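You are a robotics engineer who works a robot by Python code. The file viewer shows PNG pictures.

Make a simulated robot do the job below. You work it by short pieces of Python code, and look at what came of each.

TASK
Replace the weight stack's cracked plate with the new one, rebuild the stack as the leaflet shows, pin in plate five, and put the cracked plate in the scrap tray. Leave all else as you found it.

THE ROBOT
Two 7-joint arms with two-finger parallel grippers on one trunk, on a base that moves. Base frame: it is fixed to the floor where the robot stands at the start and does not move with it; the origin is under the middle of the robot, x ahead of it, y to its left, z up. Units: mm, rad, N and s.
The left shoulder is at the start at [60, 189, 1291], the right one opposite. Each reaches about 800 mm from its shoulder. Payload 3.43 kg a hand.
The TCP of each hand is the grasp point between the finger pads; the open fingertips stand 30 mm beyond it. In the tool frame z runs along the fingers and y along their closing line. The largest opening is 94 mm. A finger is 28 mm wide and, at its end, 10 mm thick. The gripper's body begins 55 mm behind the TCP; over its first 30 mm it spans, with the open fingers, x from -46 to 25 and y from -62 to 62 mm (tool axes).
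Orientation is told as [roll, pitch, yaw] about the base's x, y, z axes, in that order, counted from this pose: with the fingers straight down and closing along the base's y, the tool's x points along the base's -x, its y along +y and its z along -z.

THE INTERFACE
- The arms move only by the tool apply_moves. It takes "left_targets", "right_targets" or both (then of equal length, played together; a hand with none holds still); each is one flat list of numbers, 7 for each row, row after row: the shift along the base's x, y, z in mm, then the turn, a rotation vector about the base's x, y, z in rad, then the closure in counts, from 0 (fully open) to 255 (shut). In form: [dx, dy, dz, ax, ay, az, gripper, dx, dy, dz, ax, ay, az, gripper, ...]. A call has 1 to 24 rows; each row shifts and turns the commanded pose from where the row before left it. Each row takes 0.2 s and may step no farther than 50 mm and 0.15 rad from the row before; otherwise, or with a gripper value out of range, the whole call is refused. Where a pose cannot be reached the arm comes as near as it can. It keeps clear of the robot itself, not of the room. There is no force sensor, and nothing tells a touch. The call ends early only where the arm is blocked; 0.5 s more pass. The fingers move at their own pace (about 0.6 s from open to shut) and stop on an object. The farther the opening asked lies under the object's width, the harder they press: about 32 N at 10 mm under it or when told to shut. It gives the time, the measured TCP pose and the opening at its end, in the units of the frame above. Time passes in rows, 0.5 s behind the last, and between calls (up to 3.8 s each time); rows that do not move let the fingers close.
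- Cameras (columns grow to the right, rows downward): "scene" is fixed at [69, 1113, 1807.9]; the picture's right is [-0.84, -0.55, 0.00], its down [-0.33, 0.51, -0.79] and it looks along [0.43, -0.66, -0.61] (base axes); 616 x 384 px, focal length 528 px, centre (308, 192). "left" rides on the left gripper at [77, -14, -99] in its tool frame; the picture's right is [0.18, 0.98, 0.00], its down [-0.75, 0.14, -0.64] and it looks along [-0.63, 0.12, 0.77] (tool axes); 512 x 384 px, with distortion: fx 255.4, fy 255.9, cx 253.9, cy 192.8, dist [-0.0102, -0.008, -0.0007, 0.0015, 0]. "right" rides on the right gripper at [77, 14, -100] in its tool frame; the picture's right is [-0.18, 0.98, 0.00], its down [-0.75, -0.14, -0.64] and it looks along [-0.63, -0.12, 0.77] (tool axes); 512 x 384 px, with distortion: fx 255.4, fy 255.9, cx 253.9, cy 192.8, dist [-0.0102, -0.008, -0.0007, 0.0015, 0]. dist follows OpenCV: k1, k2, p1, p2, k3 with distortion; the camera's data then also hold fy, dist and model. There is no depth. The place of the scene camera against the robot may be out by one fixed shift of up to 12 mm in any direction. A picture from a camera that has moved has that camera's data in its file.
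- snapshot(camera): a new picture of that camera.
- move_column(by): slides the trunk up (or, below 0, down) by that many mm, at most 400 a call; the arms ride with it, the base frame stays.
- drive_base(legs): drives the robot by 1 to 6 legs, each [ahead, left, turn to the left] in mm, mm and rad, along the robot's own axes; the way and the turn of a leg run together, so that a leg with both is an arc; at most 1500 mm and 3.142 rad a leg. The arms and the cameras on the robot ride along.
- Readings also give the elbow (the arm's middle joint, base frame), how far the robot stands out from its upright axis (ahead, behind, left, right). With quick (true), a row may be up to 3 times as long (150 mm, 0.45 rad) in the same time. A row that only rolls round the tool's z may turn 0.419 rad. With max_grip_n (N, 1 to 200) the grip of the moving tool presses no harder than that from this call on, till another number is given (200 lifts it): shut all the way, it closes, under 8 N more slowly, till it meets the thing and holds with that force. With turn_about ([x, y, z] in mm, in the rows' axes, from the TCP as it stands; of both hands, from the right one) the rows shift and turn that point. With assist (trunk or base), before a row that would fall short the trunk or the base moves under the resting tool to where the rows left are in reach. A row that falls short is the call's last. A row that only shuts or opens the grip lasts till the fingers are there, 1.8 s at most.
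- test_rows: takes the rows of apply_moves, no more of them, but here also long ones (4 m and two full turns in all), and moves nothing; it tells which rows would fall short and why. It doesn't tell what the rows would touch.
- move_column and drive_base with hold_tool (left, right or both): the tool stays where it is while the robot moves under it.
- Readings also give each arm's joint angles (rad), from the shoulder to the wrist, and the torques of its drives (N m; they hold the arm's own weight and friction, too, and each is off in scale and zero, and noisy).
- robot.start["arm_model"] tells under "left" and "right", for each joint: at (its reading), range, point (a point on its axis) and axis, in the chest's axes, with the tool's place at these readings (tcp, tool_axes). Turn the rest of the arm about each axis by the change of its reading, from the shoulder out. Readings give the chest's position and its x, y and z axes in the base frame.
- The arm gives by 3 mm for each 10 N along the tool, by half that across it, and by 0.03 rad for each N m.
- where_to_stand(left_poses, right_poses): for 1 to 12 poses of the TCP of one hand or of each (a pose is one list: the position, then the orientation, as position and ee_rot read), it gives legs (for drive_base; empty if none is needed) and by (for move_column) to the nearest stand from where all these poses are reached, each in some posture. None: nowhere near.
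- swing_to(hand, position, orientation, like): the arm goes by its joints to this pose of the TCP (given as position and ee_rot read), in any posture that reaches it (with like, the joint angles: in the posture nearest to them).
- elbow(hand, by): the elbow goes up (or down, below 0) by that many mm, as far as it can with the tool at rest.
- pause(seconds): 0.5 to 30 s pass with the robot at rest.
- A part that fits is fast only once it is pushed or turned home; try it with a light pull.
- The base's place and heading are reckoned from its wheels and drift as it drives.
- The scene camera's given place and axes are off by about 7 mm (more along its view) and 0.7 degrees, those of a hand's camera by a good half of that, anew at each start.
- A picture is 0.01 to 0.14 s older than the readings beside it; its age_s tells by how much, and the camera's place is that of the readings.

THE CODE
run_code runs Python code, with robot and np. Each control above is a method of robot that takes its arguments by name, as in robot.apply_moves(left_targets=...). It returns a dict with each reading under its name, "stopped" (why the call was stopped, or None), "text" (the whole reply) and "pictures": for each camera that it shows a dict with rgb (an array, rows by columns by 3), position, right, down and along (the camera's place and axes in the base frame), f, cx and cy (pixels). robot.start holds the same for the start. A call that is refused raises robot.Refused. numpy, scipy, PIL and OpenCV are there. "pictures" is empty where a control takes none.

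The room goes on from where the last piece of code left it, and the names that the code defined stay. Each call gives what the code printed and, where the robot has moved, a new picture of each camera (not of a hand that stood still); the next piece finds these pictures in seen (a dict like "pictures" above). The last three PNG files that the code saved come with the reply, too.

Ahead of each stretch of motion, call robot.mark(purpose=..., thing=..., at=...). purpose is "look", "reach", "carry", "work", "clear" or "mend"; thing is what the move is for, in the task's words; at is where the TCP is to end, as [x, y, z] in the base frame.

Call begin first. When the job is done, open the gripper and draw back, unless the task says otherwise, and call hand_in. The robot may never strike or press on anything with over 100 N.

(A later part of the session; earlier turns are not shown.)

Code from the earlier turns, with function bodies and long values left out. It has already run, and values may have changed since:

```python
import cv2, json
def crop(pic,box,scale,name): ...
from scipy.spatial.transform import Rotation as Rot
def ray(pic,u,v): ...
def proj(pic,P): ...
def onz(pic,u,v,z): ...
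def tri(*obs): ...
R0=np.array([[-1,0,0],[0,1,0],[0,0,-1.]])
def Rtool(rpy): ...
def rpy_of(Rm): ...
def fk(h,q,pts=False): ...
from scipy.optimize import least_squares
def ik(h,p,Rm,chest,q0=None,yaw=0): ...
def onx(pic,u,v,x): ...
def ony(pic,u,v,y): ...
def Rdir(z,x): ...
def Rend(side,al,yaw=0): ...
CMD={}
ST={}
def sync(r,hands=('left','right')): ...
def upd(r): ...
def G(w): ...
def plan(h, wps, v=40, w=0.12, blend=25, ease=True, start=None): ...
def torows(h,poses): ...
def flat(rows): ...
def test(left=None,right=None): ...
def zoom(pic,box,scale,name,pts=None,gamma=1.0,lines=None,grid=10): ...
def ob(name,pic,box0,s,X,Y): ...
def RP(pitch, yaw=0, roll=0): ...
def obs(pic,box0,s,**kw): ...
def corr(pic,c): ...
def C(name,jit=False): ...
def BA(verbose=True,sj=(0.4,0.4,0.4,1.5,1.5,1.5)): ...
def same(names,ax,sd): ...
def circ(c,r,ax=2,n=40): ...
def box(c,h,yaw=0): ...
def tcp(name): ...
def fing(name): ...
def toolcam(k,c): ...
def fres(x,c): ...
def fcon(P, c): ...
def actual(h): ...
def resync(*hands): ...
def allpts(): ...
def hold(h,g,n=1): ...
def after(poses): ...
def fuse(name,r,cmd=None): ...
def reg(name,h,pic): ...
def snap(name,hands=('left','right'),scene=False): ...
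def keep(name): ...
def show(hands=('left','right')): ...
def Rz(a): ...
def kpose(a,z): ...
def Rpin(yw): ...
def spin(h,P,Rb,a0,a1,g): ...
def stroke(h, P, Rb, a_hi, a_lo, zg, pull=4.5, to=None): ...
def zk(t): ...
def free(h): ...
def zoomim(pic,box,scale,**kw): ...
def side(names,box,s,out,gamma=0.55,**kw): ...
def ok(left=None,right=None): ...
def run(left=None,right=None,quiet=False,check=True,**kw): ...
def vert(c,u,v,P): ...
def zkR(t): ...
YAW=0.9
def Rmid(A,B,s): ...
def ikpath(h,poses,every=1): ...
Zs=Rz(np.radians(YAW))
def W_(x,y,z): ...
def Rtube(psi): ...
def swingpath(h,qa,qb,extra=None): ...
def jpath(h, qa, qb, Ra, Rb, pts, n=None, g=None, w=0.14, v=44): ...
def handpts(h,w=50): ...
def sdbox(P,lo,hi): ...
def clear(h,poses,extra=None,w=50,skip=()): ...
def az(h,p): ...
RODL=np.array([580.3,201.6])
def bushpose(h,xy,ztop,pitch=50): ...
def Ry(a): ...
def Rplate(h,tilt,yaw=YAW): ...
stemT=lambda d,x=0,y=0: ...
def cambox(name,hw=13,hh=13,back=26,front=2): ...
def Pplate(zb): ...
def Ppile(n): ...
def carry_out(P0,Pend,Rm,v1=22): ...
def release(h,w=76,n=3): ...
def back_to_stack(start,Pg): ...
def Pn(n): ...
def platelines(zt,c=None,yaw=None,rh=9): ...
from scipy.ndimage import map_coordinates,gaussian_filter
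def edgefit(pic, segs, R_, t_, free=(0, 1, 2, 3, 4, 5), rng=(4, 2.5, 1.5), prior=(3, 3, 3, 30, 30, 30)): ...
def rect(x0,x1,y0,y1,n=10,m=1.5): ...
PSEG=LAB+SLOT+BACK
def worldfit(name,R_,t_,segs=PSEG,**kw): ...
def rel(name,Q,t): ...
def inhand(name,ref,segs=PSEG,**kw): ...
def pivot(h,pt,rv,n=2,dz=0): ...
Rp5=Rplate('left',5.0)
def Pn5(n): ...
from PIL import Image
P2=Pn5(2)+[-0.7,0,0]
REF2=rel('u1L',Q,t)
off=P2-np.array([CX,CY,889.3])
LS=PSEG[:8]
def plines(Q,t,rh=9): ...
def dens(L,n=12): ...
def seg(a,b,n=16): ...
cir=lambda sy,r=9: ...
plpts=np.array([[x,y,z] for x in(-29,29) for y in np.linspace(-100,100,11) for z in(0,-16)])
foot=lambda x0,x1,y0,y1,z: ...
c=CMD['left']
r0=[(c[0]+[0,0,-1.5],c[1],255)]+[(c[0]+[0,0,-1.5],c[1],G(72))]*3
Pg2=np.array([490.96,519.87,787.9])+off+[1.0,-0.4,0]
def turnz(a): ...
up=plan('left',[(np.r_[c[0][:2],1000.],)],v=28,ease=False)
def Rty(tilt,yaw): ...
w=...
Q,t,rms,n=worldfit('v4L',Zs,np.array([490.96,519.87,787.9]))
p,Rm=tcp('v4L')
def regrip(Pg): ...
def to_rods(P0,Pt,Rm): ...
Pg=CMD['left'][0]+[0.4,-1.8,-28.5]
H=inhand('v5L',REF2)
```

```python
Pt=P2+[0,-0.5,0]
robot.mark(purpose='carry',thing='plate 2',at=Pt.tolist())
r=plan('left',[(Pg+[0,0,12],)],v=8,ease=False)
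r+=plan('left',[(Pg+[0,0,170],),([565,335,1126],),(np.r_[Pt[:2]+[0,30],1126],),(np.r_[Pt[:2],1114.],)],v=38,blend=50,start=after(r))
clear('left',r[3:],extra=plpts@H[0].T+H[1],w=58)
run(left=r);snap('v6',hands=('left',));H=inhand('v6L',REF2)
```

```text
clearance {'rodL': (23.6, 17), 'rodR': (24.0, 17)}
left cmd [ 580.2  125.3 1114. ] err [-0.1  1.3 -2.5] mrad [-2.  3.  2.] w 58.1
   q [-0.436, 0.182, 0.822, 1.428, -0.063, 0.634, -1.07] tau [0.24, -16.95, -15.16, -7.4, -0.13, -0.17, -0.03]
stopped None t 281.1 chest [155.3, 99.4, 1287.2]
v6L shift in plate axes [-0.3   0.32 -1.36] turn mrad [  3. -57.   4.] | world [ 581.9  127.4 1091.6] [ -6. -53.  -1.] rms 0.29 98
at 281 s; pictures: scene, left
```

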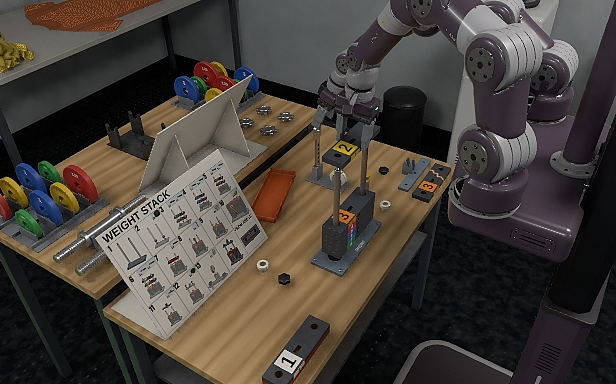

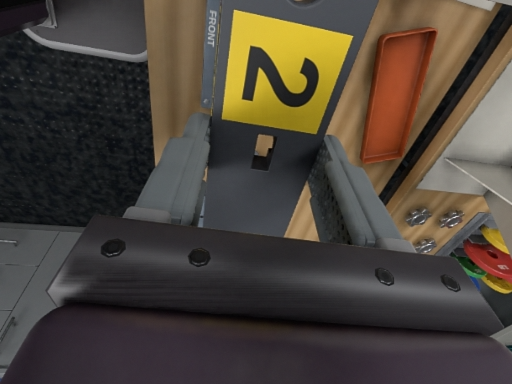

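```python
def onto(Pxy,ztop):
    # ztop: measured height of the plate's top face now
    z=CMD['left'][0][2];zb=ztop-16
    r=plan('left',[(np.r_[Pxy,z-(zb-1071)],)],v=6,ease=False)
    r+=plan('left',[(np.r_[Pxy,z-(zb-1055)],)],v=5.5,ease=False,start=after(r))
    r+=plan('left',[(np.r_[Pxy,z-(zb-1040)],)],v=3.8,ease=False,start=after(r))
    return r
Pxy=Pt[:2]+[-0.9,-0.6]
run(left=onto(Pxy,1091.6));snap('v7',hands=('left',));H=inhand('v7L',REF2)
```

```text
left cmd [ 579.3  124.7 1078.4] err [-0.4  1.2 -0.2] mrad [-3.  3.  3.] w 58.2
   q [-0.436, 0.239, 0.859, 1.412, -0.07, 0.552, -1.059] tau [0.17, -18.17, -14.26, -6.43, -0.17, -0.19, 0.0]
stopped None t 283.7 chest [155.6, 99.0, 1287.2]
v7L shift in plate axes [-0.35  0.32 -1.31] turn mrad [ -2. -61.   3.] | world [ 580.6  126.7 1058.2] [-11. -57.  -2.] rms 0.27 97
at 284 s; pictures: scene, left
```

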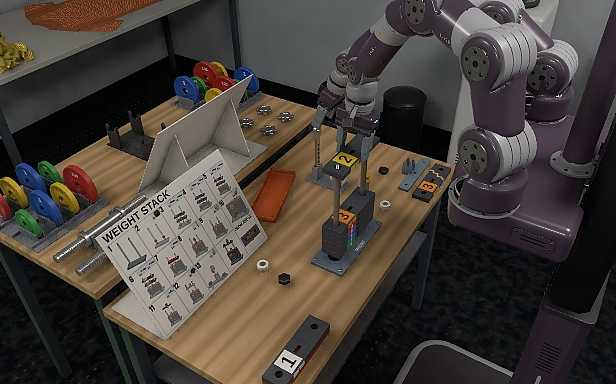

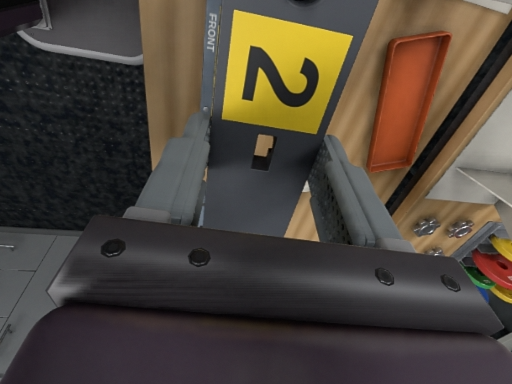

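```python
Pseat=np.r_[Pxy+[0.4,0.2],908.6]
rl=plan('left',[(Pseat+[0,0,12],)],v=17);rl+=plan('left',[(Pseat,)],v=3.1,ease=False,start=after(rl))
run(left=rl);snap('v8',hands=('left',));H=inhand('v8L',REF2)
```

```text
left cmd [579.7 124.9 908.6] err [ 0.1 -0.   1.3] mrad [-1. 10.  2.] w 58.3
   q [-0.435, 0.723, 0.932, 1.14, -0.126, 0.276, -1.0] tau [0.3, -18.56, -11.5, -4.27, 0.0, -0.48, -0.05]
stopped None t 287.0 chest [155.5, 98.8, 1287.1]
v8L shift in plate axes [-0.3   0.35 -1.27] turn mrad [ -2. -55.   3.] | world [581.4 125.8 890. ] [-10. -45.  -3.] rms 0.25 100
at 287 s; pictures: scene, left
```

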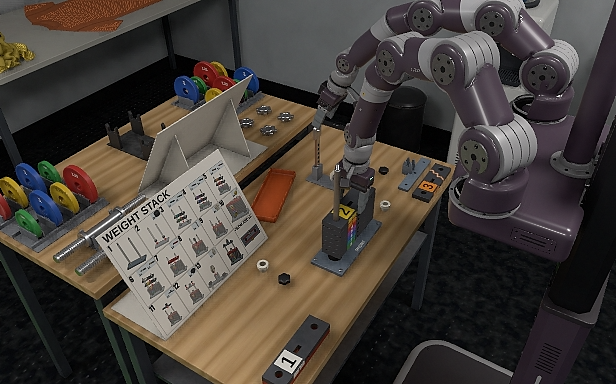

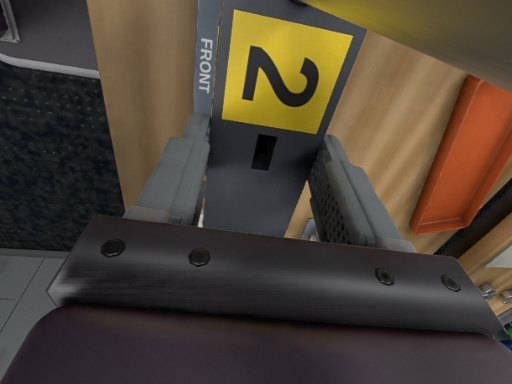

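```python
c=CMD['left']
r0=[(c[0]+[0,0,-1.6],c[1],255)]+[(c[0]+[0,0,-1.6],c[1],G(72))]*3
robot.mark(purpose='clear',thing='plate 2',at=np.r_[c[0][:2],1110].tolist())
run(left=r0);snap('v9',hands=('left',))
Q,t,rms,n=worldfit('v9L',Zs,W_(0,0,889.3));print(t,1000*Rot.from_matrix(Zs.T@Q).as_rotvec(),rms,n)
def to_pile(Pg,Rm,g):
    c=CMD['left']
    up=plan('left',[(np.r_[c[0][:2],1000.],)],v=30,ease=False)
    return up+plan('left',[(np.r_[c[0][:2],1122.],),([565,320,1118],),(Pg+[8,-14,190],Rm,g),(Pg+[0,0,30],)],v=42,blend=30,start=after(up))
Pg1=Pg+[-0.3,0.3,-16]
if abs(t[2]-889)<1.5:
    r=to_pile(Pg1,Rp5,G(72));clear('left',r,w=72)
    robot.mark(purpose='reach',thing='plate 1',at=Pg1.tolist())
    run(left=r);snap('w0',hands=('left',),scene=True)
    Q,t,rms,n=worldfit('w0L',Zs,np.array([491.5,520.6,772]));print(t,1000*Rot.from_matrix(Zs.T@Q).as_rotvec(),rms,n)
    p,Rm=tcp('w0L');print('tips',(Zs.T@(p+30*Rm[:,2]-t)).round(2))
```

```text
left cmd [579.7 124.9 907. ] err [-0.3  0.9 -0.1] mrad [-5. -1.  2.] w 72.2
   q [-0.438, 0.728, 0.941, 1.134, -0.147, 0.257, -0.976] tau [-0.04, -14.99, -8.34, -3.09, -0.1, 0.01, 0.0]
stopped None t 288.1 chest [155.3, 98.8, 1287.0]
[582.33 126.81 889.52] [-10.61   9.23  -3.61] 0.22 100
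clearance {'plates': (5.3, 1), 'rodR': (19.8, 4), 'rodL': (1.7, 2)}
left cmd [490.9 517.3 822. ] err [-0.3  2.5  3. ] mrad [-5. -2.  1.] w 72.2
   q [0.728, 0.894, 1.1, 0.923, 0.375, 0.169, -2.651] tau [-0.25, -13.82, -7.27, -1.89, -0.05, -0.05, 0.03]
stopped None t 293.8 chest [154.6, 99.4, 1282.3]
[490.3  520.3  772.65] [-16.34   4.06  -0.49] 0.24 99
tips [ 2.94 -0.61 22.44]
at 294 s; pictures: scene, left
```

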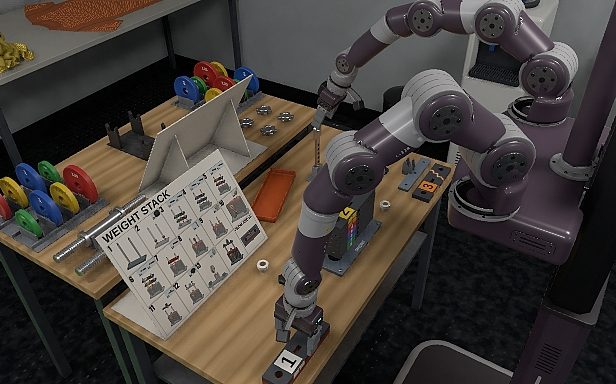

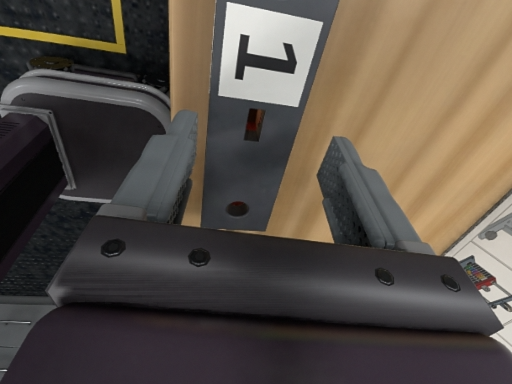

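```python
Pg=np.array([489.2,517.4,790.6])
r=regrip(Pg)[:-3]
run(left=r);snap('w1',hands=('left',))
Q,t,rms,n=worldfit('w1L',Zs,t);print(t,1000*Rot.from_matrix(Zs.T@Q).as_rotvec(),rms,n)
p,Rm=tcp('w1L');print('tips',(Zs.T@(p+30*Rm[:,2]-t)).round(2))
```

```text
left cmd [489.2 517.4 790.6] err [ 0.2 -0.   0.2] mrad [-6. -0.  2.] w 69.3
   q [0.728, 1.028, 1.086, 0.815, 0.393, 0.161, -2.667] tau [0.79, -14.48, -6.3, -2.36, 0.02, -0.08, -0.05]
stopped None t 295.1 chest [154.7, 99.5, 1282.3]
[491.24 520.22 771.86] [-9.33  5.24  1.51] 0.28 99
tips [  0.7   -3.   -10.97]
at 295 s; pictures: scene, left
```

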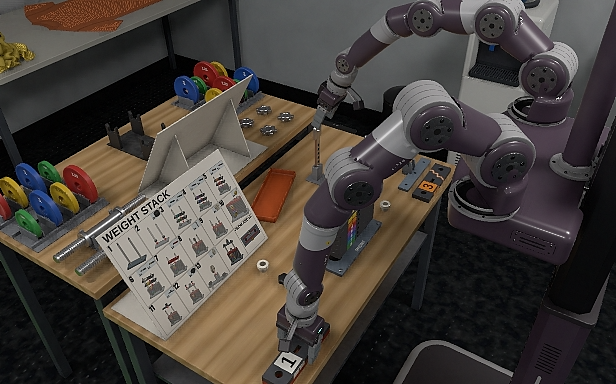

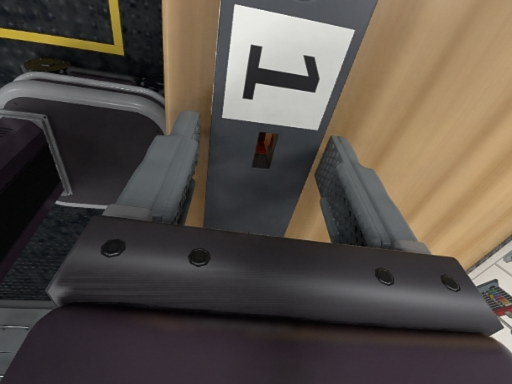

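```python
Pg=Pg+[-0.2,2.2,-0.3]
run(left=[(Pg,Rp5,G(66))]+[(Pg,Rp5,255)]*3);snap('w2',hands=('left',));H=inhand('w2L',REF2)
d=REF2[0].T@(H[1]-REF2[1])
Pt=P2+[-0.4-d[0],-0.5-d[1],16]
if abs(ST['left_opening']-58.5)<1.5 if 'left_opening' in ST else True:
    robot.mark(purpose='carry',thing='plate 1',at=Pt.tolist())
    r=plan('left',[(Pg+[0,0,12],)],v=8,ease=False)
    r+=plan('left',[(Pg+[0,0,180],),([565,335,1126],),(np.r_[Pt[:2]+[0,30],1126],),(np.r_[Pt[:2],1114.],)],v=38,blend=50,start=after(r))
    run(left=r);snap('w3',hands=('left',));H=inhand('w3L',REF2)
```

```text
left cmd [489.  519.6 790.3] err [-0.6  0.4  0.9] mrad [-4.  3.  5.] w 58.7
   q [0.731, 1.035, 1.07, 0.824, 0.375, 0.161, -2.651] tau [0.09, -13.5, -5.79, -1.85, -0.16, -0.12, -0.06]
stopped None t 296.5 chest [155.0, 99.5, 1282.3]
w2L shift in plate axes [ 0.07  0.22 -0.04] turn mrad [2. 1. 6.] | world [490.5 520.8 772.5] [-9.  5.  3.] rms 0.29 100
left cmd [ 579.8  125.  1114. ] err [-1.2  0.8 -1.3] mrad [-3.  3.  3.] w 58.2
   q [-0.438, 0.202, 0.796, 1.452, -0.059, 0.613, -1.068] tau [0.1, -16.87, -14.83, -7.16, -0.1, -0.15, -0.02]
stopped None t 301.1 chest [155.4, 98.5, 1292.9]
w3L shift in plate axes [-0.27  0.26 -1.63] turn mrad [  1. -56.   4.] | world [ 580.3  126.6 1092.5] [-10. -53.  -1.] rms 0.25 97
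at 301 s; pictures: scene, left
```

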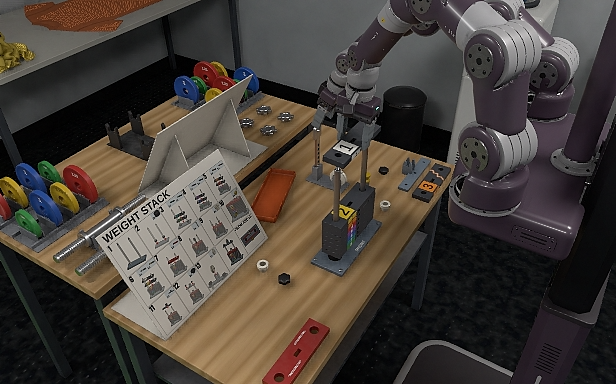

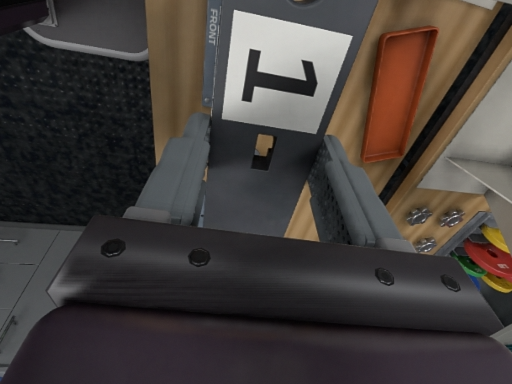

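```python
Pxy=Pt[:2]+[-0.1,-0.2]
run(left=onto(Pxy,1092.5));snap('w4',hands=('left',));H=inhand('w4L',REF2)
```

```text
left cmd [ 579.7  124.8 1077.5] err [-0.9  1.6  0.2] mrad [-4.  2.  2.] w 58.2
   q [-0.436, 0.271, 0.836, 1.431, -0.068, 0.525, -1.059] tau [0.43, -18.34, -14.05, -6.53, -0.14, -0.26, -0.04]
stopped None t 303.9 chest [155.7, 98.2, 1292.8]
w4L shift in plate axes [-0.26  0.26 -1.66] turn mrad [ -1. -60.   4.] | world [ 580.6  127.2 1057.4] [-12. -57.  -1.] rms 0.23 98
at 304 s; pictures: scene, left
```

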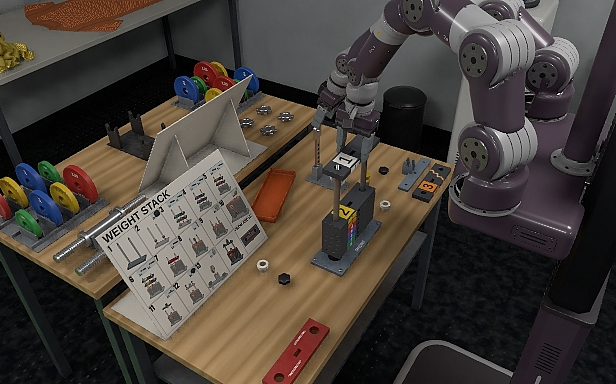

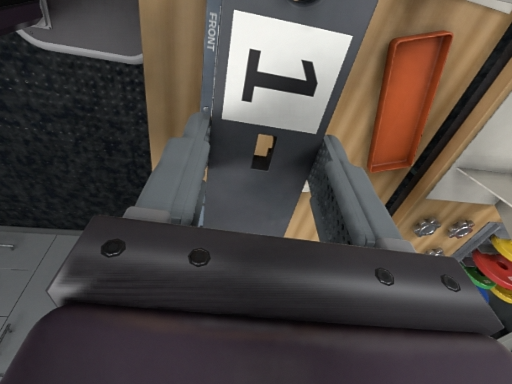

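```python
Pseat=np.r_[Pxy+[0.0,0.0],923.2]
rl=plan('left',[(Pseat+[0,0,13],)],v=17);rl+=plan('left',[(Pseat,)],v=3.3,ease=False,start=after(rl))
run(left=rl);snap('w5',hands=('left',));H=inhand('w5L',REF2)
zt=(tcp('w5L')[0]+tcp('w5L')[1]@H[1])[2]
if zt<907.3:
    robot.mark(purpose='clear',thing='plate 1',at=np.r_[Pxy,1110].tolist())
    run(left=release('left',72));snap('w6',hands=('left',))
    Q,t,rms,n=worldfit('w6L',Zs,W_(0,0,905.3));print(t,1000*Rot.from_matrix(Zs.T@Q).as_rotvec(),rms,n)
    Pgt=np.array([489.3,519.0,775.6])
    if abs(t[2]-905.3)<1.5:
        r=to_pile(Pgt,Rp5,G(70))
        robot.mark(purpose='reach',thing='top plate',at=Pgt.tolist())
        run(left=r);snap('w7',hands=('left',),scene=True)
```

```text
left cmd [579.7 124.8 923.2] err [-0.6 -0.2  3.7] mrad [-5.  8.  0.] w 58.2
   q [-0.436, 0.698, 0.906, 1.189, -0.119, 0.276, -1.005] tau [-0.32, -15.72, -9.62, -3.58, -0.16, -0.19, 0.12]
stopped None t 307.0 chest [154.9, 98.2, 1293.1]
w5L shift in plate axes [-0.27  0.27 -1.57] turn mrad [ -0. -55.   3.] | world [580.7 125.4 906.7] [-12. -46.  -3.] rms 0.25 100
left cmd [579.7 124.8 923.2] err [ 0.3  0.3 -0. ] mrad [ 3.  1. -0.] w 72.1
   q [-0.44, 0.707, 0.911, 1.178, -0.148, 0.271, -0.974] tau [0.03, -15.22, -8.44, -2.65, -0.11, -0.05, 0.02]
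stopped None t 307.9 chest [155.3, 96.9, 1291.8]
[582.17 126.31 905.03] [-8.46  9.37 -4.26] 0.24 100
left cmd [489.3 519.  805.6] err [-2.1  3.1  1.8] mrad [-6.  3.  2.] w 71.0
   q [0.738, 0.991, 1.084, 0.848, 0.368, 0.168, -2.653] tau [-0.37, -14.38, -6.74, -2.65, -0.01, -0.04, 0.03]
stopped None t 312.8 chest [154.0, 100.3, 1288.1]
at 313 s; pictures: scene, left
```

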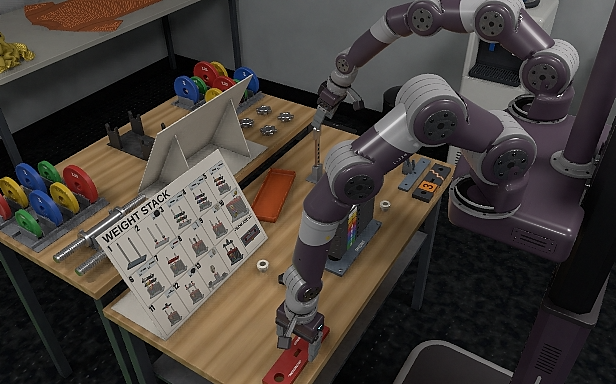

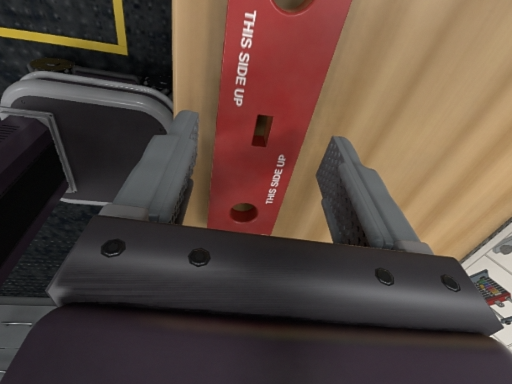

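```python
slot=PSEG[4:8]
arc=lambda sy,r,a0,a1,n=12:np.array([[r*np.cos(a),sy+r*np.sin(a),0] for a in np.linspace(a0,a1,n)])
TS=slot+[seg([29,-95,0],[29,65,0],40),seg([-29,-95,0],[-29,65,0],40),cir(-75,12),arc(75,12,-2.6,-0.5)]
Qt,tt,rms,n=worldfit('w7L',Zs,np.array([491,520.5,756.3]),segs=TS,rng=(5,3,1.5));print(tt,1000*Rot.from_matrix(Zs.T@Qt).as_rotvec(),rms,n)
p,Rm=tcp('w7L');print('tips',(Zs.T@(p+30*Rm[:,2]-tt)).round(2))
zoom(C('w7L'),(160,0,380,240),4,'a.png',lines=[s@Qt.T+tt for s in TS],gamma=0.7)
TS2=slot+[seg([29,-80,0],[29,-22,0],16),seg([29,20,0],[29,60,0],14),seg([-29,20,0],[-29,60,0],14),seg([-29,-80,0],[-29,-25,0],16),arc(75,12,-2.3,-0.8,8)]
Q1,t1,rms,n=worldfit('q1L',Zs,W_(0,0,921.3),segs=TS2);print('q1',t1,1000*Rot.from_matrix(Zs.T@Q1).as_rotvec(),rms,n)
zoom(C('q1L'),(160,0,380,240),4,'b.png',lines=[s@Q1.T+t1 for s in TS2],gamma=0.7)
```

```text
[491.85 519.86 756.86] [  7.62 -11.34   7.12] 0.34 126
tips [-2.14  2.12 20.62]
q1 [580.87 126.93 923.23] [-3.42 31.23 -0.34] 0.34 72
at 313 s; pictures: a.png, b.png
```

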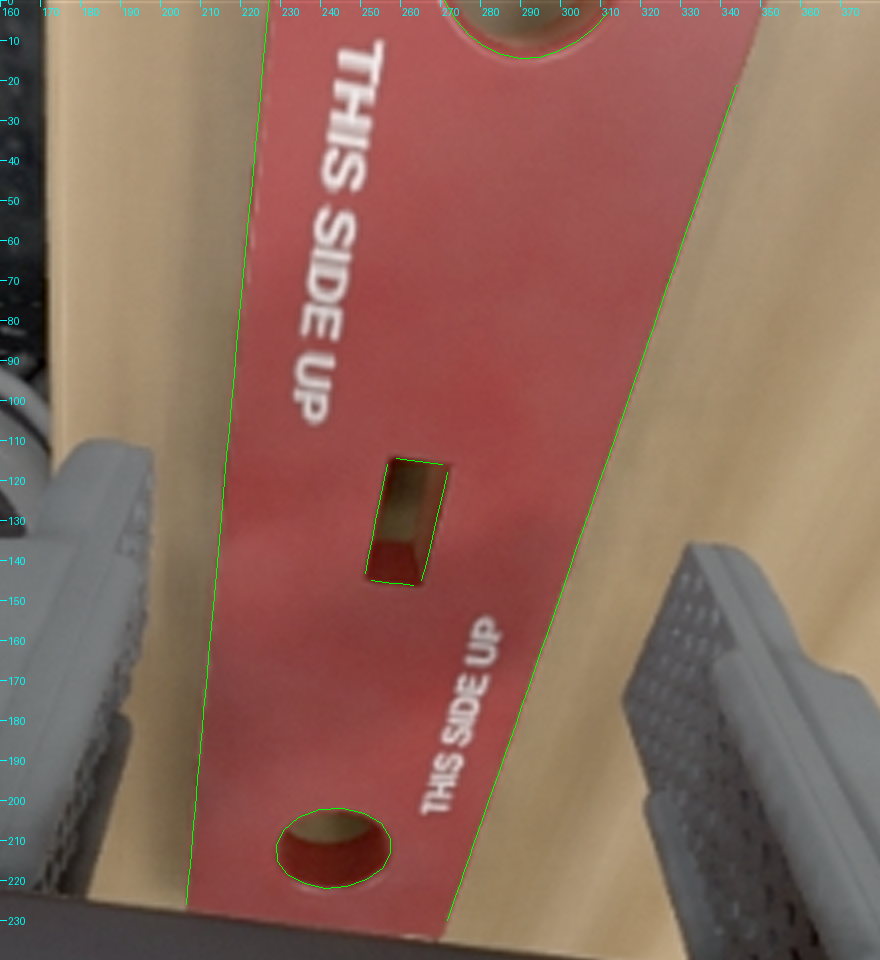

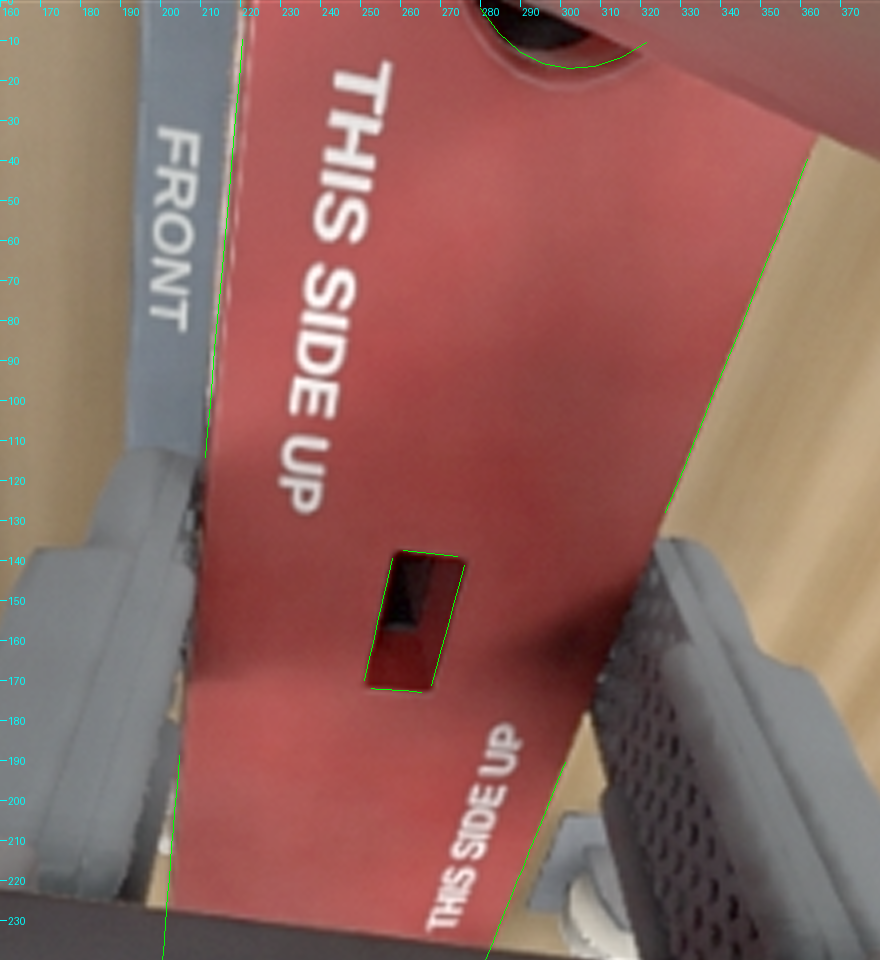

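```python
Pg=np.array([490.4,519.0,775.6])
r=plan('left',[(Pg+[0,0,10],None,G(68))],v=12,ease=False);r+=plan('left',[(Pg,)],v=5,ease=False,start=after(r))
run(left=r);snap('w8',hands=('left',))
# texture model of the top plate from the view before
def mktex(name,Q,t,pts):
    pic=C(name);g=gaussian_filter(np.asarray(pic['rgb']).astype(float)[...,1],0.7)
    uv=proj(pic,pts@Q.T+t);return map_coordinates(g,[uv[:,1],uv[:,0]],order=3)
def grid(x0,x1,y0,y1,s=0.4): return np.array([[x,y,0] for x in np.arange(x0,x1,s) for y in np.arange(y0,y1,s)])
pic=C('w7L')
for px in[(246,8),(256,8),(232,108),(243,108),(277,152),(287,152),(263,206),(273,206)]:
    print((Qt.T@(onz(pic,*px,tt[2])-tt)).round(1),end=' ')
TS3=slot+[seg([29,-80,0],[29,60,0],30),seg([-29,-80,0],[-29,-25,0],12),seg([-29,10,0],[-29,60,0],12)]
Q,t,rms,n=worldfit('w8L',Qt,tt,segs=TS3);print(t,1000*Rot.from_matrix(Zs.T@Q).as_rotvec(),rms,n)
p,Rm=tcp('w8L');print('tips',(Zs.T@(p+30*Rm[:,2]-t)).round(2))
```

```text
left cmd [490.4 519.  775.6] err [-0.3  1.6 -0.3] mrad [-4.  1.  2.] w 67.5
   q [0.728, 1.136, 1.033, 0.752, 0.368, 0.166, -2.644] tau [-0.11, -14.25, -6.42, -2.05, -0.05, -0.07, -0.01]
stopped None t 314.6 chest [154.1, 100.4, 1288.1]
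[-20.   62.   -0.2] [-15.3  62.8  -0.3] [-20.4  12.6   0.1] [-13.9  13.5   0.1] [ 13.8 -13.9  -0.1] [ 20.7 -13.1  -0.1] [ 14.7 -65.6   0.3] [ 22.9 -64.8   0.2] [491.9  519.79 756.41] [ 0.72 10.55  4.79] 0.31 69
tips [  0.79   0.68 -10.99]
at 315 s; pictures: scene, left
```

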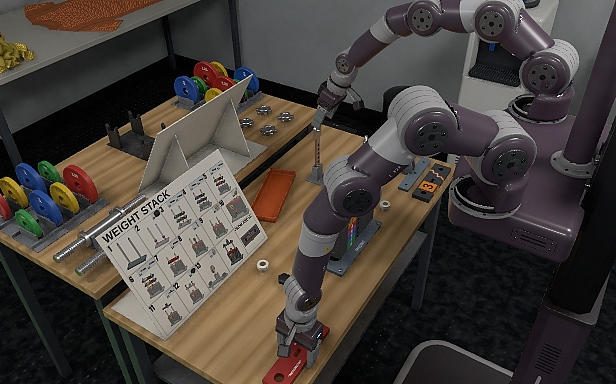

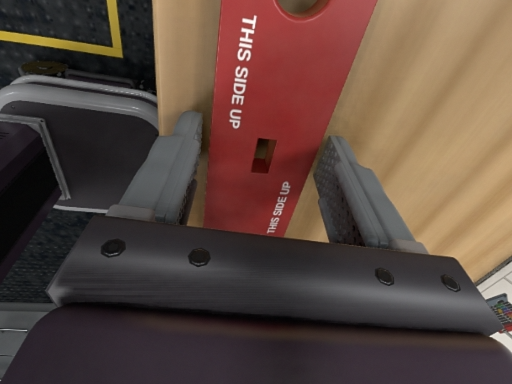

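```python
Qw8,tw8=Q,t
Pg=Pg+[-0.2,-0.8,0.1]
run(left=[(Pg,Rp5,G(64))]+[(Pg,Rp5,255)]*3);snap('w9',hands=('left',))
Pt=P2+[-0.4,-0.5,32]
robot.mark(purpose='carry',thing='top plate',at=Pt.tolist())
r=plan('left',[(Pg+[0,0,12],)],v=8,ease=False)
r+=plan('left',[(Pg+[0,0,190],),([565,335,1126],),(np.r_[Pt[:2]+[0,30],1126],),(np.r_[Pt[:2],1114.],)],v=38,blend=50,start=after(r))
run(left=r);snap('x0',hands=('left',))
TP=[grid(-23,-12,11,64),grid(12,23,-55,-11),grid(-7,7,-13,13,0.6)]
Ql=Rz(np.radians(YAW)+0.005)   # level on the table
TEX=[mktex('w8L',Ql,tw8,g_) for g_ in TP]
def texfit(name,Q,t,use=(0,1),free=range(6)):
    pic=C(name);raw=np.asarray(pic['rgb']).astype(float)[...,1];x=np.zeros(6);free=list(free)
    def pose(x): return Q@Rot.from_rotvec(x[3:]*1e-3).as_matrix(),t+Q@x[:3]
    for sg in(2.0,1.2,0.7):
        g=gaussian_filter(raw,sg)
        def f(y):
            z=np.zeros(6);z[free]=y;Q_,t_=pose(z);out=[]
            for k in use:
                uv=proj(pic,TP[k]@Q_.T+t_);v=map_coordinates(g,[uv[:,1],uv[:,0]],order=1,mode='nearest')
                A=np.c_[v,np.ones(len(v)),TP[k][:,:2]];out.append(A@np.linalg.lstsq(A,TEX[k],rcond=None)[0]-TEX[k])
            return np.concatenate(out)
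        s=least_squares(f,x[free],x_scale=np.array([1,1,1,20,20,20])[free],diff_step=None);x=np.zeros(6);x[free]=s.x
    return pose(x)+(round(float(np.std(s.fun)),1),)
p,Rm=tcp('w8L');relT=(Rm.T@Ql,Rm.T@(tw8-p))
for nm in('q1L','w9L','x0L'):
    p,Rm=tcp(nm);Q,t,e=texfit(nm,Rm@relT[0],p+Rm@relT[1]);print(nm,t.round(2),(1000*Rot.from_matrix(Zs.T@Q).as_rotvec()).round(0),e,'tcp',p.round(1))
```

```text
left cmd [490.2 518.2 775.7] err [-0.2  1.1  0.5] mrad [-5.  5.  5.] w 58.8
   q [0.726, 1.136, 1.025, 0.766, 0.356, 0.162, -2.625] tau [-0.47, -14.9, -6.88, -1.83, -0.44, -0.16, 0.1]
stopped None t 315.8 chest [153.9, 100.2, 1288.1]
left cmd [ 579.8  125.3 1114. ] err [-0.3 -1.2  1.2] mrad [-3.  5.  4.] w 58.3
   q [-0.436, 0.183, 0.81, 1.44, -0.058, 0.634, -1.072] tau [-0.14, -17.2, -14.93, -6.92, -0.13, -0.19, 0.0]
stopped None t 320.9 chest [156.3, 99.0, 1288.3]
q1L [581.55 125.79 921.28] [ 0. -1.  2.] 7.8 tcp [579.2 126.6 940.4]
w9L [491.93 519.45 756.34] [-1. -0.  6.] 4.2 tcp [490.  519.3 776.2]
x0L [ 581.3   124.25 1094.29] [  3. -43.   3.] 8.0 tcp [ 579.6  124.  1115.2]
at 321 s; pictures: scene, left
```

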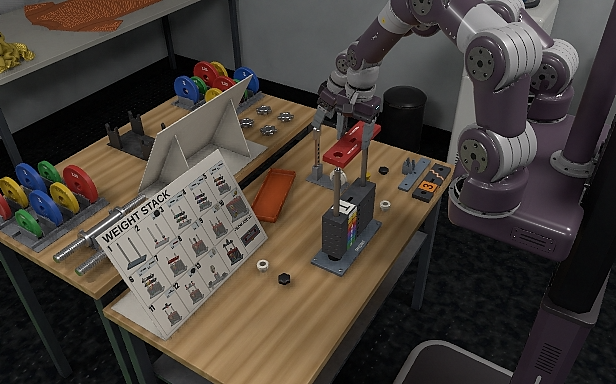

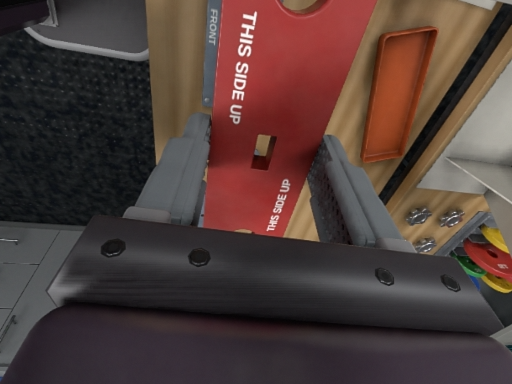

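```python
Pxy=Pt[:2]+[-0.2,0.6]
r=plan('left',[(np.r_[Pxy,1090],)],v=8,ease=False)
r+=plan('left',[(np.r_[Pxy,1062],)],v=7,ease=False,start=after(r))
r+=plan('left',[(np.r_[Pxy,952],)],v=17,ease=False,start=after(r))
r+=plan('left',[(np.r_[Pxy,944],)],v=4,ease=False,start=after(r))
run(left=r);snap('x1',hands=('left',))
def topfit(nm):
    p,Rm=tcp(nm);Q,t,e=texfit(nm,Rm@relT[0],p+Rm@relT[1]);print(nm,t.round(2),(1000*Rot.from_matrix(Zs.T@Q).as_rotvec()).round(0),e,'tcp',p.round(1));return Q,t
topfit('x1L')
side(['q1L','x1L'],(170,0,420,200),3,'a.png')
```

```text
left cmd [579.6 125.9 944. ] err [-1.7  1.9 -0.3] mrad [-4.  4.  3.] w 58.3
   q [-0.433, 0.613, 0.93, 1.223, -0.115, 0.298, -1.011] tau [0.18, -20.38, -12.77, -4.58, -0.1, -0.28, 0.02]
stopped None t 324.6 chest [156.5, 99.1, 1288.3]
x1L [579.64 127.92 922.78] [  1. -43.   3.] 9.0 tcp [577.9 127.7 943.7]
at 325 s; pictures: scene, left, a.png
```

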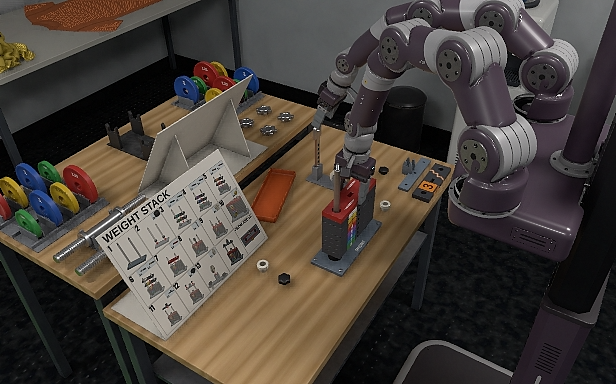

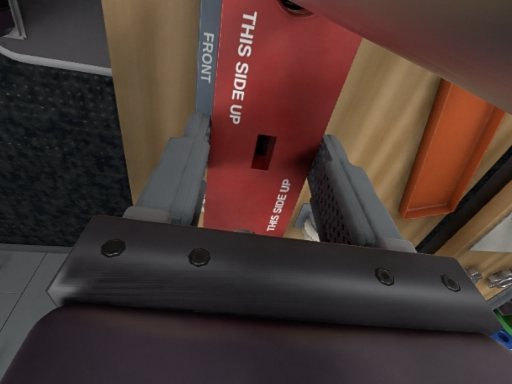

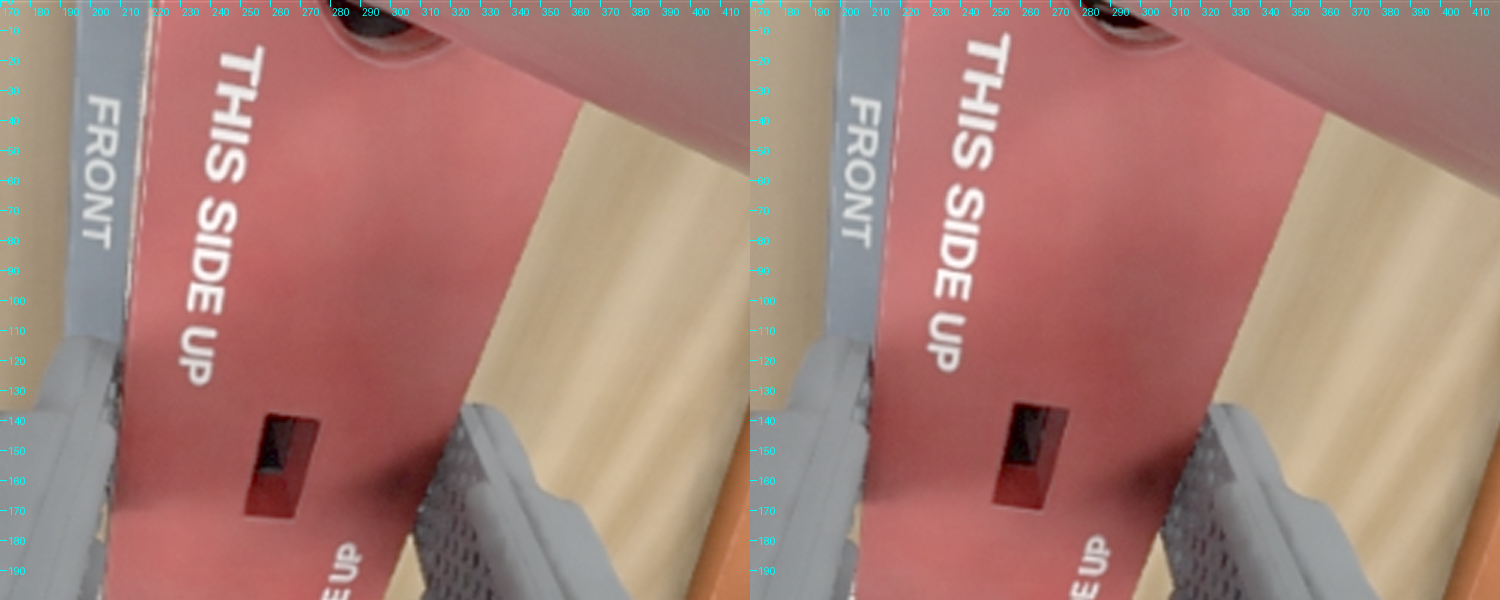

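```python
def rodedge(nm):
    pic=C(nm);img=gaussian_filter(np.asarray(pic['rgb']).astype(float),(0.7,0.7,0));pts=[]
    for u in list(range(366,420,3)):
        v0=33+(u-363)*0.48;o=np.arange(v0-9,v0+14,0.1)
        g=sum((map_coordinates(img[...,k],[o+.5,np.full_like(o,u)],order=3)-map_coordinates(img[...,k],[o-.5,np.full_like(o,u)],order=3))**2 for k in range(3))
        pts.append((u,o[g.argmax()]))
    return np.array(pts)
def rays(pic,uv): 
    d=np.array([onz(pic,u,v,0)-np.array(pic['position']) for u,v in uv]);return d/np.linalg.norm(d,axis=1)[:,None]
def rodinfo(nm,Q,t):
    pic=C(nm);uv=rodedge(nm);D=rays(pic,uv);cpos=np.array(pic['position'])
    h=D[:,:2]/np.linalg.norm(D[:,:2],axis=1)[:,None];ang=np.median(np.arctan2(h[:,1],h[:,0]));nrm=np.array([-np.sin(ang),np.cos(ang)])
    hole=t+Q@[0,75,-8]
    print(nm,'ang',np.degrees(ang).round(1),'spread',np.degrees(np.std(np.arctan2(h[:,1],h[:,0]))).round(2),'cam',cpos.round(1),'rod nominal dist',(nrm@(np.array(RODL[:2])-cpos[:2])).round(2),'hole dist',(nrm@(hole[:2]-cpos[:2])).round(2))
FR=np.array([W_(x,y,0) for x in np.arange(-50,-30,0.5) for y in np.arange(-25,25,0.5)])
pic=C('q1L');print([onz(pic,u,v,749.5).round(1) for u,v in[(198,30),(211,30),(196,84),(208,84)]])
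for nm in('q1L','x1L'):
    Q,t=topfit(nm);rodinfo(nm,Q,t)
FR=np.array([[x,y,749.5] for x in np.arange(529,546.5,0.5) for y in np.arange(94,160,0.5)])
def base_shift(nm,ref='q1L'):
    def samp(nm,P):
        pic=C(nm);g=gaussian_filter(np.asarray(pic['rgb']).astype(float)[...,1],0.8);uv=proj(pic,P);return map_coordinates(g,[uv[:,1],uv[:,0]],order=3)
    T=samp(ref,FR)
    def f(y):
        v=samp(nm,FR+[y[0],y[1],0]);A=np.c_[v,np.ones(len(v)),FR[:,:2]];return A@np.linalg.lstsq(A,T,rcond=None)[0]-T
    s=min((least_squares(f,x0) for x0 in([0,0],[-1.5,1.5],[1.5,-1.5])),key=lambda s:s.cost);print(nm,'base seems shifted by',s.x.round(2),np.std(s.fun).round(1),np.std(T).round(1))
for nm in('x1L','w6L','v9L','u1L'): base_shift(nm)
```

```text
[array([534.4, 149.1, 749.5]), array([546.5, 151.3, 749.5]), array([535.7,  98.5, 749.5]), array([548.3, 100.6, 749.5])]
q1L [581.55 125.79 921.28] [ 0. -1.  2.] 7.8 tcp [579.2 126.6 940.4]
q1L ang -7.7 spread 0.03 cam [ 549.3  197.9 1036.9] rod nominal dist 7.87 hole dist 7.05
x1L [579.64 127.92 922.78] [  1. -43.   3.] 9.0 tcp [577.9 127.7 943.7]
x1L ang -9.6 spread 0.02 cam [ 549.6  199.3 1040.5] rod nominal dist 7.41 hole dist 8.43
x1L base seems shifted by [-0.97  0.37] 3.3 26.1
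w6L base seems shifted by [0.84 0.3 ] 3.5 26.1
v9L base seems shifted by [ 0.51 -0.45] 3.2 26.1
u1L base seems shifted by [ 0.08 -0.38] 2.7 26.1
at 325 s; pictures: none, as the robot has not moved
```

```python
c=CMD['left'];Pa=c[0]+[0.4,-1.5,0]
r=[(Pa,Rp5,255),(Pa+[0,0,-1.5],Rp5,255),(Pa+[0,0,-3],Rp5,255),(Pa+[0,0,-4],Rp5,255)]
run(left=r);snap('x2',hands=('left',))
Q,t=topfit('x2L');rodinfo('x2L',Q,t);base_shift('x2L')
```

```text
left cmd [580.  124.4 940. ] err [-0.6 -0.3  2.8] mrad [-3.  8.  1.] w 58.3
   q [-0.436, 0.625, 0.922, 1.213, -0.105, 0.311, -1.019] tau [-0.1, -16.4, -10.89, -4.13, -0.1, 0.01, -0.01]
stopped None t 325.5 chest [154.8, 99.4, 1289.8]
x2L [581.12 124.26 921.85] [  2. -42.   0.] 9.2 tcp [579.4 124.1 942.8]
x2L ang -7.4 spread 1.72 cam [ 551.6  195.6 1039.7] rod nominal dist 9.62 hole dist 7.31
x2L base seems shifted by [-0.09 -0.13] 4.0 26.1
at 326 s; pictures: scene
```

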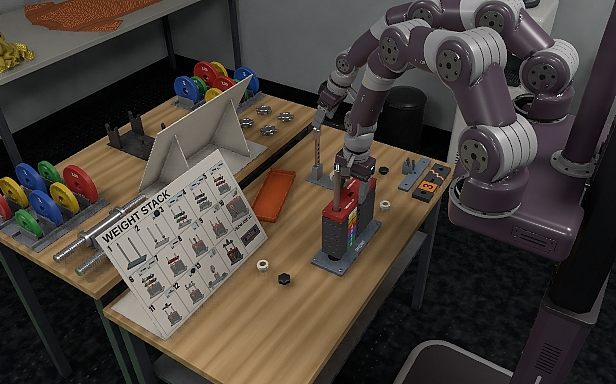

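```python
robot.mark(purpose='clear',thing='top plate',at=np.r_[Pa[:2],1110].tolist())
run(left=release('left',72));snap('x3',hands=('left',))
def rodedge(nm):
    pic=C(nm);img=gaussian_filter(np.asarray(pic['rgb']).astype(float),(0.7,0.7,0));pts=[]
    for u in list(range(372,420,3)):
        v0=33+(u-363)*0.48;o=np.arange(max(2,v0-25),v0+16,0.1)
        g=sum((map_coordinates(img[...,k],[o+.5,np.full_like(o,u)],order=3)-map_coordinates(img[...,k],[o-.5,np.full_like(o,u)],order=3))**2 for k in range(3))
        pts.append((u,o[g.argmax()]))
    return np.array(pts)
Q,t=topfit('x3L');rodinfo('x3L',Q,t);base_shift('x3L')
side(['q1L','x3L'],(170,0,420,200),3,'a.png')
```

```text
left cmd [580.  124.4 940. ] err [ 0.7  1.2 -0.9] mrad [1. 4. 2.] w 72.1
   q [-0.436, 0.632, 0.925, 1.206, -0.129, 0.304, -0.997] tau [0.26, -14.82, -8.56, -2.83, 0.0, -0.01, -0.03]
stopped None t 327.1 chest [154.4, 99.3, 1289.7]
x3L [582.71 124.42 920.17] [-0. -1.  1.] 7.9 tcp [580.8 125.6 939.1]
x3L ang -6.1 spread 0.03 cam [ 552.5  196.7 1036.2] rod nominal dist 7.83 hole dist 5.77
x3L base seems shifted by [0.76 0.1 ] 3.5 26.1
at 327 s; pictures: scene, left, a.png
```

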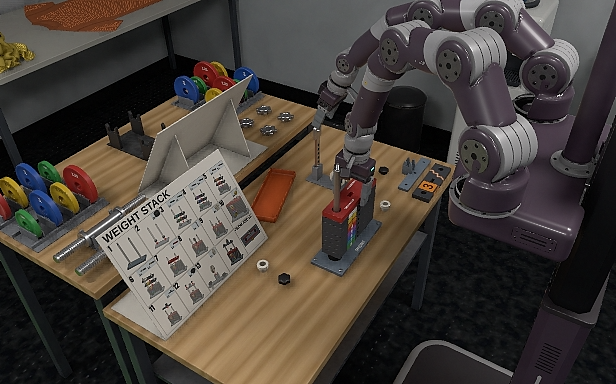

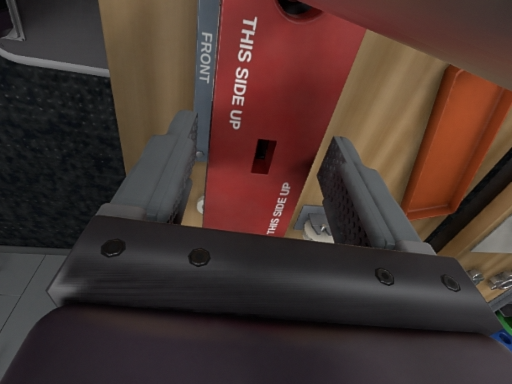

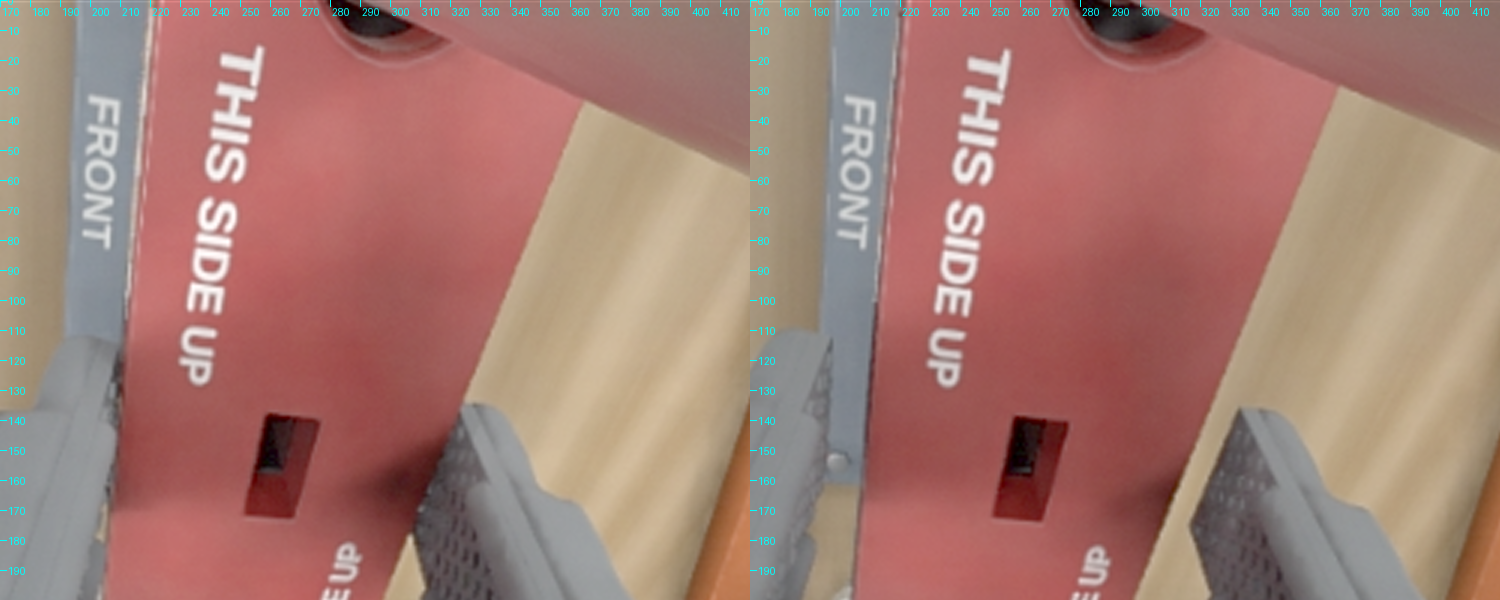

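```python
robot.mark(purpose='mend',thing='top plate',at=(Pa+[0,1.8,-3.5]).tolist())
c=CMD['left'];Pb=c[0]+[-0.3,0,0.5]
r=[(Pb,Rp5,255)]*3+[(Pb+[0,1.0,0.5],Rp5,255),(Pb+[0,1.9,0.5],Rp5,255)]
run(left=r);snap('x4',hands=('left',))
Q,t=topfit('x4L');rodinfo('x4L',Q,t);base_shift('x4L')
```

```text
left cmd [579.7 126.3 941. ] err [-0.7  0.2 -0.2] mrad [-6.  5.  2.] w 58.8
   q [-0.431, 0.628, 0.927, 1.215, -0.106, 0.293, -1.021] tau [0.62, -16.02, -8.85, -2.78, -0.34, 0.3, -0.04]
stopped None t 328.7 chest [154.7, 98.9, 1289.6]
x4L [580.98 125.04 921.86] [ 1. -2.  2.] 8.1 tcp [579.  126.4 940.8]
x4L ang -8.7 spread 0.03 cam [ 550.9  198.2 1037.5] rod nominal dist 7.77 hole dist 6.13
x4L base seems shifted by [-0.54 -0.07] 3.5 26.1
at 329 s; pictures: scene, left
```

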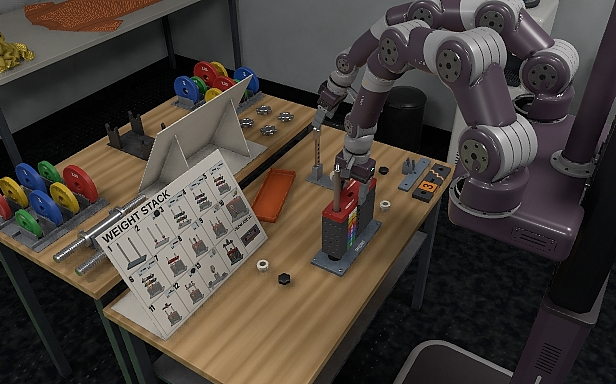

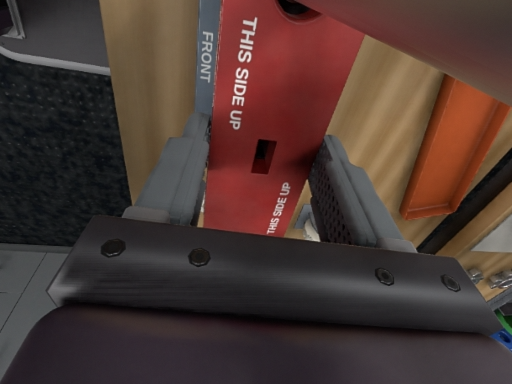

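```python
def ortho(nm,Q,t,x0,x1,y0,y1,s=0.08,z=0):
    pic=C(nm);X,Y=np.meshgrid(np.arange(x0,x1,s),np.arange(y1,y0,-s));P=np.c_[X.ravel(),Y.ravel(),np.full(X.size,z)]@Q.T+t
    uv=proj(pic,P).reshape(X.shape+(2,)).astype(np.float32)
    a=(255*(np.asarray(pic['rgb'])/255.)**0.7).astype(np.uint8)
    return cv2.remap(a,uv[...,0],uv[...,1],cv2.INTER_CUBIC)
ims=[]
for nm,yc in(('w7L',75),('w7L',-75),('w8L',75),('x4L',75)):
    if nm=='w7L': Q_,t_,e=texfit(nm,Ql,tt);print(t_,e)
    elif nm=='w8L': Q_,t_=Ql,tw8
    else: Q_,t_=Q,t
    im=ortho(nm,Q_,t_,-16,16,yc-16,yc+16).copy()
    for r_ in(11,12.5): cv2.circle(im,(200,200),int(r_/0.08),(0,255,0),1)
    ims.append(im)
Image.fromarray(np.hstack(ims)).save('a.png')
```

```text
[492.02 520.   756.88] 9.8
[492.02 520.   756.88] 9.8
at 329 s; pictures: a.png
```

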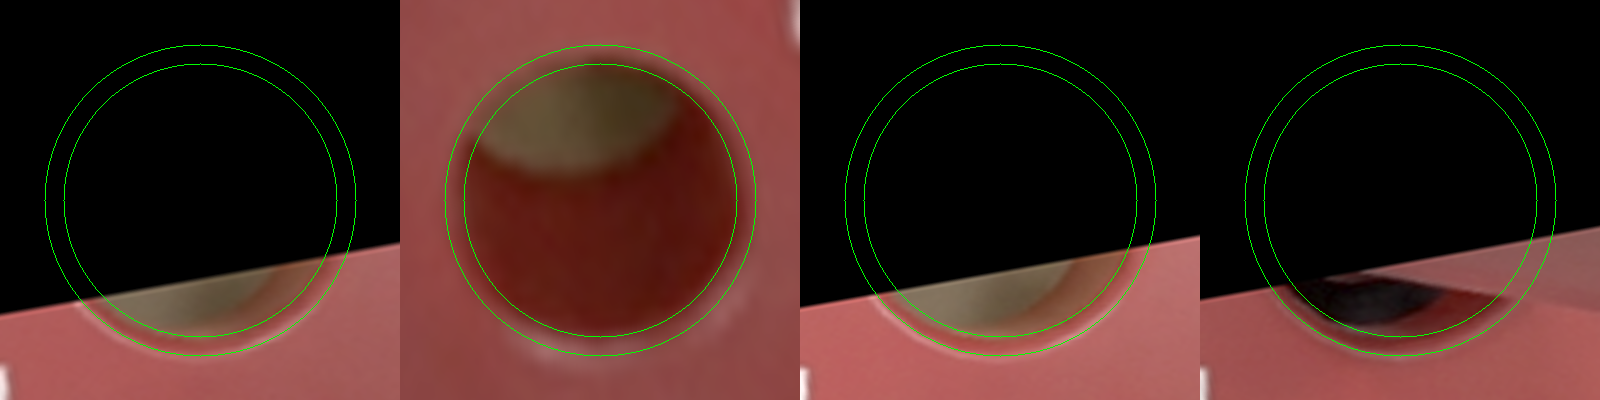

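```python
c=CMD['left'];Pb=c[0]+[0.2,1.6,0]
run(left=[(Pb,Rp5,255)]);snap('x5',hands=('left',))
Q,t=topfit('x5L');rodinfo('x5L',Q,t);base_shift('x5L')
```

```text
left cmd [579.9 127.9 941. ] err [-0.7  0.6 -1. ] mrad [-7.  6.  1.] w 58.8
   q [-0.426, 0.628, 0.925, 1.216, -0.099, 0.295, -1.033] tau [1.43, -14.29, -9.41, -3.66, -0.42, -0.11, -0.01]
stopped None t 329.2 chest [155.7, 97.3, 1288.2]
x5L [581.12 127.03 921.06] [ 0. -3.  1.] 8.0 tcp [579.2 128.5 940. ]
x5L ang -12.1 spread 0.03 cam [ 551.2  200.4 1036.6] rod nominal dist 7.32 hole dist 7.65
x5L base seems shifted by [-0.05  0.6 ] 2.9 26.1
at 329 s; pictures: scene
```

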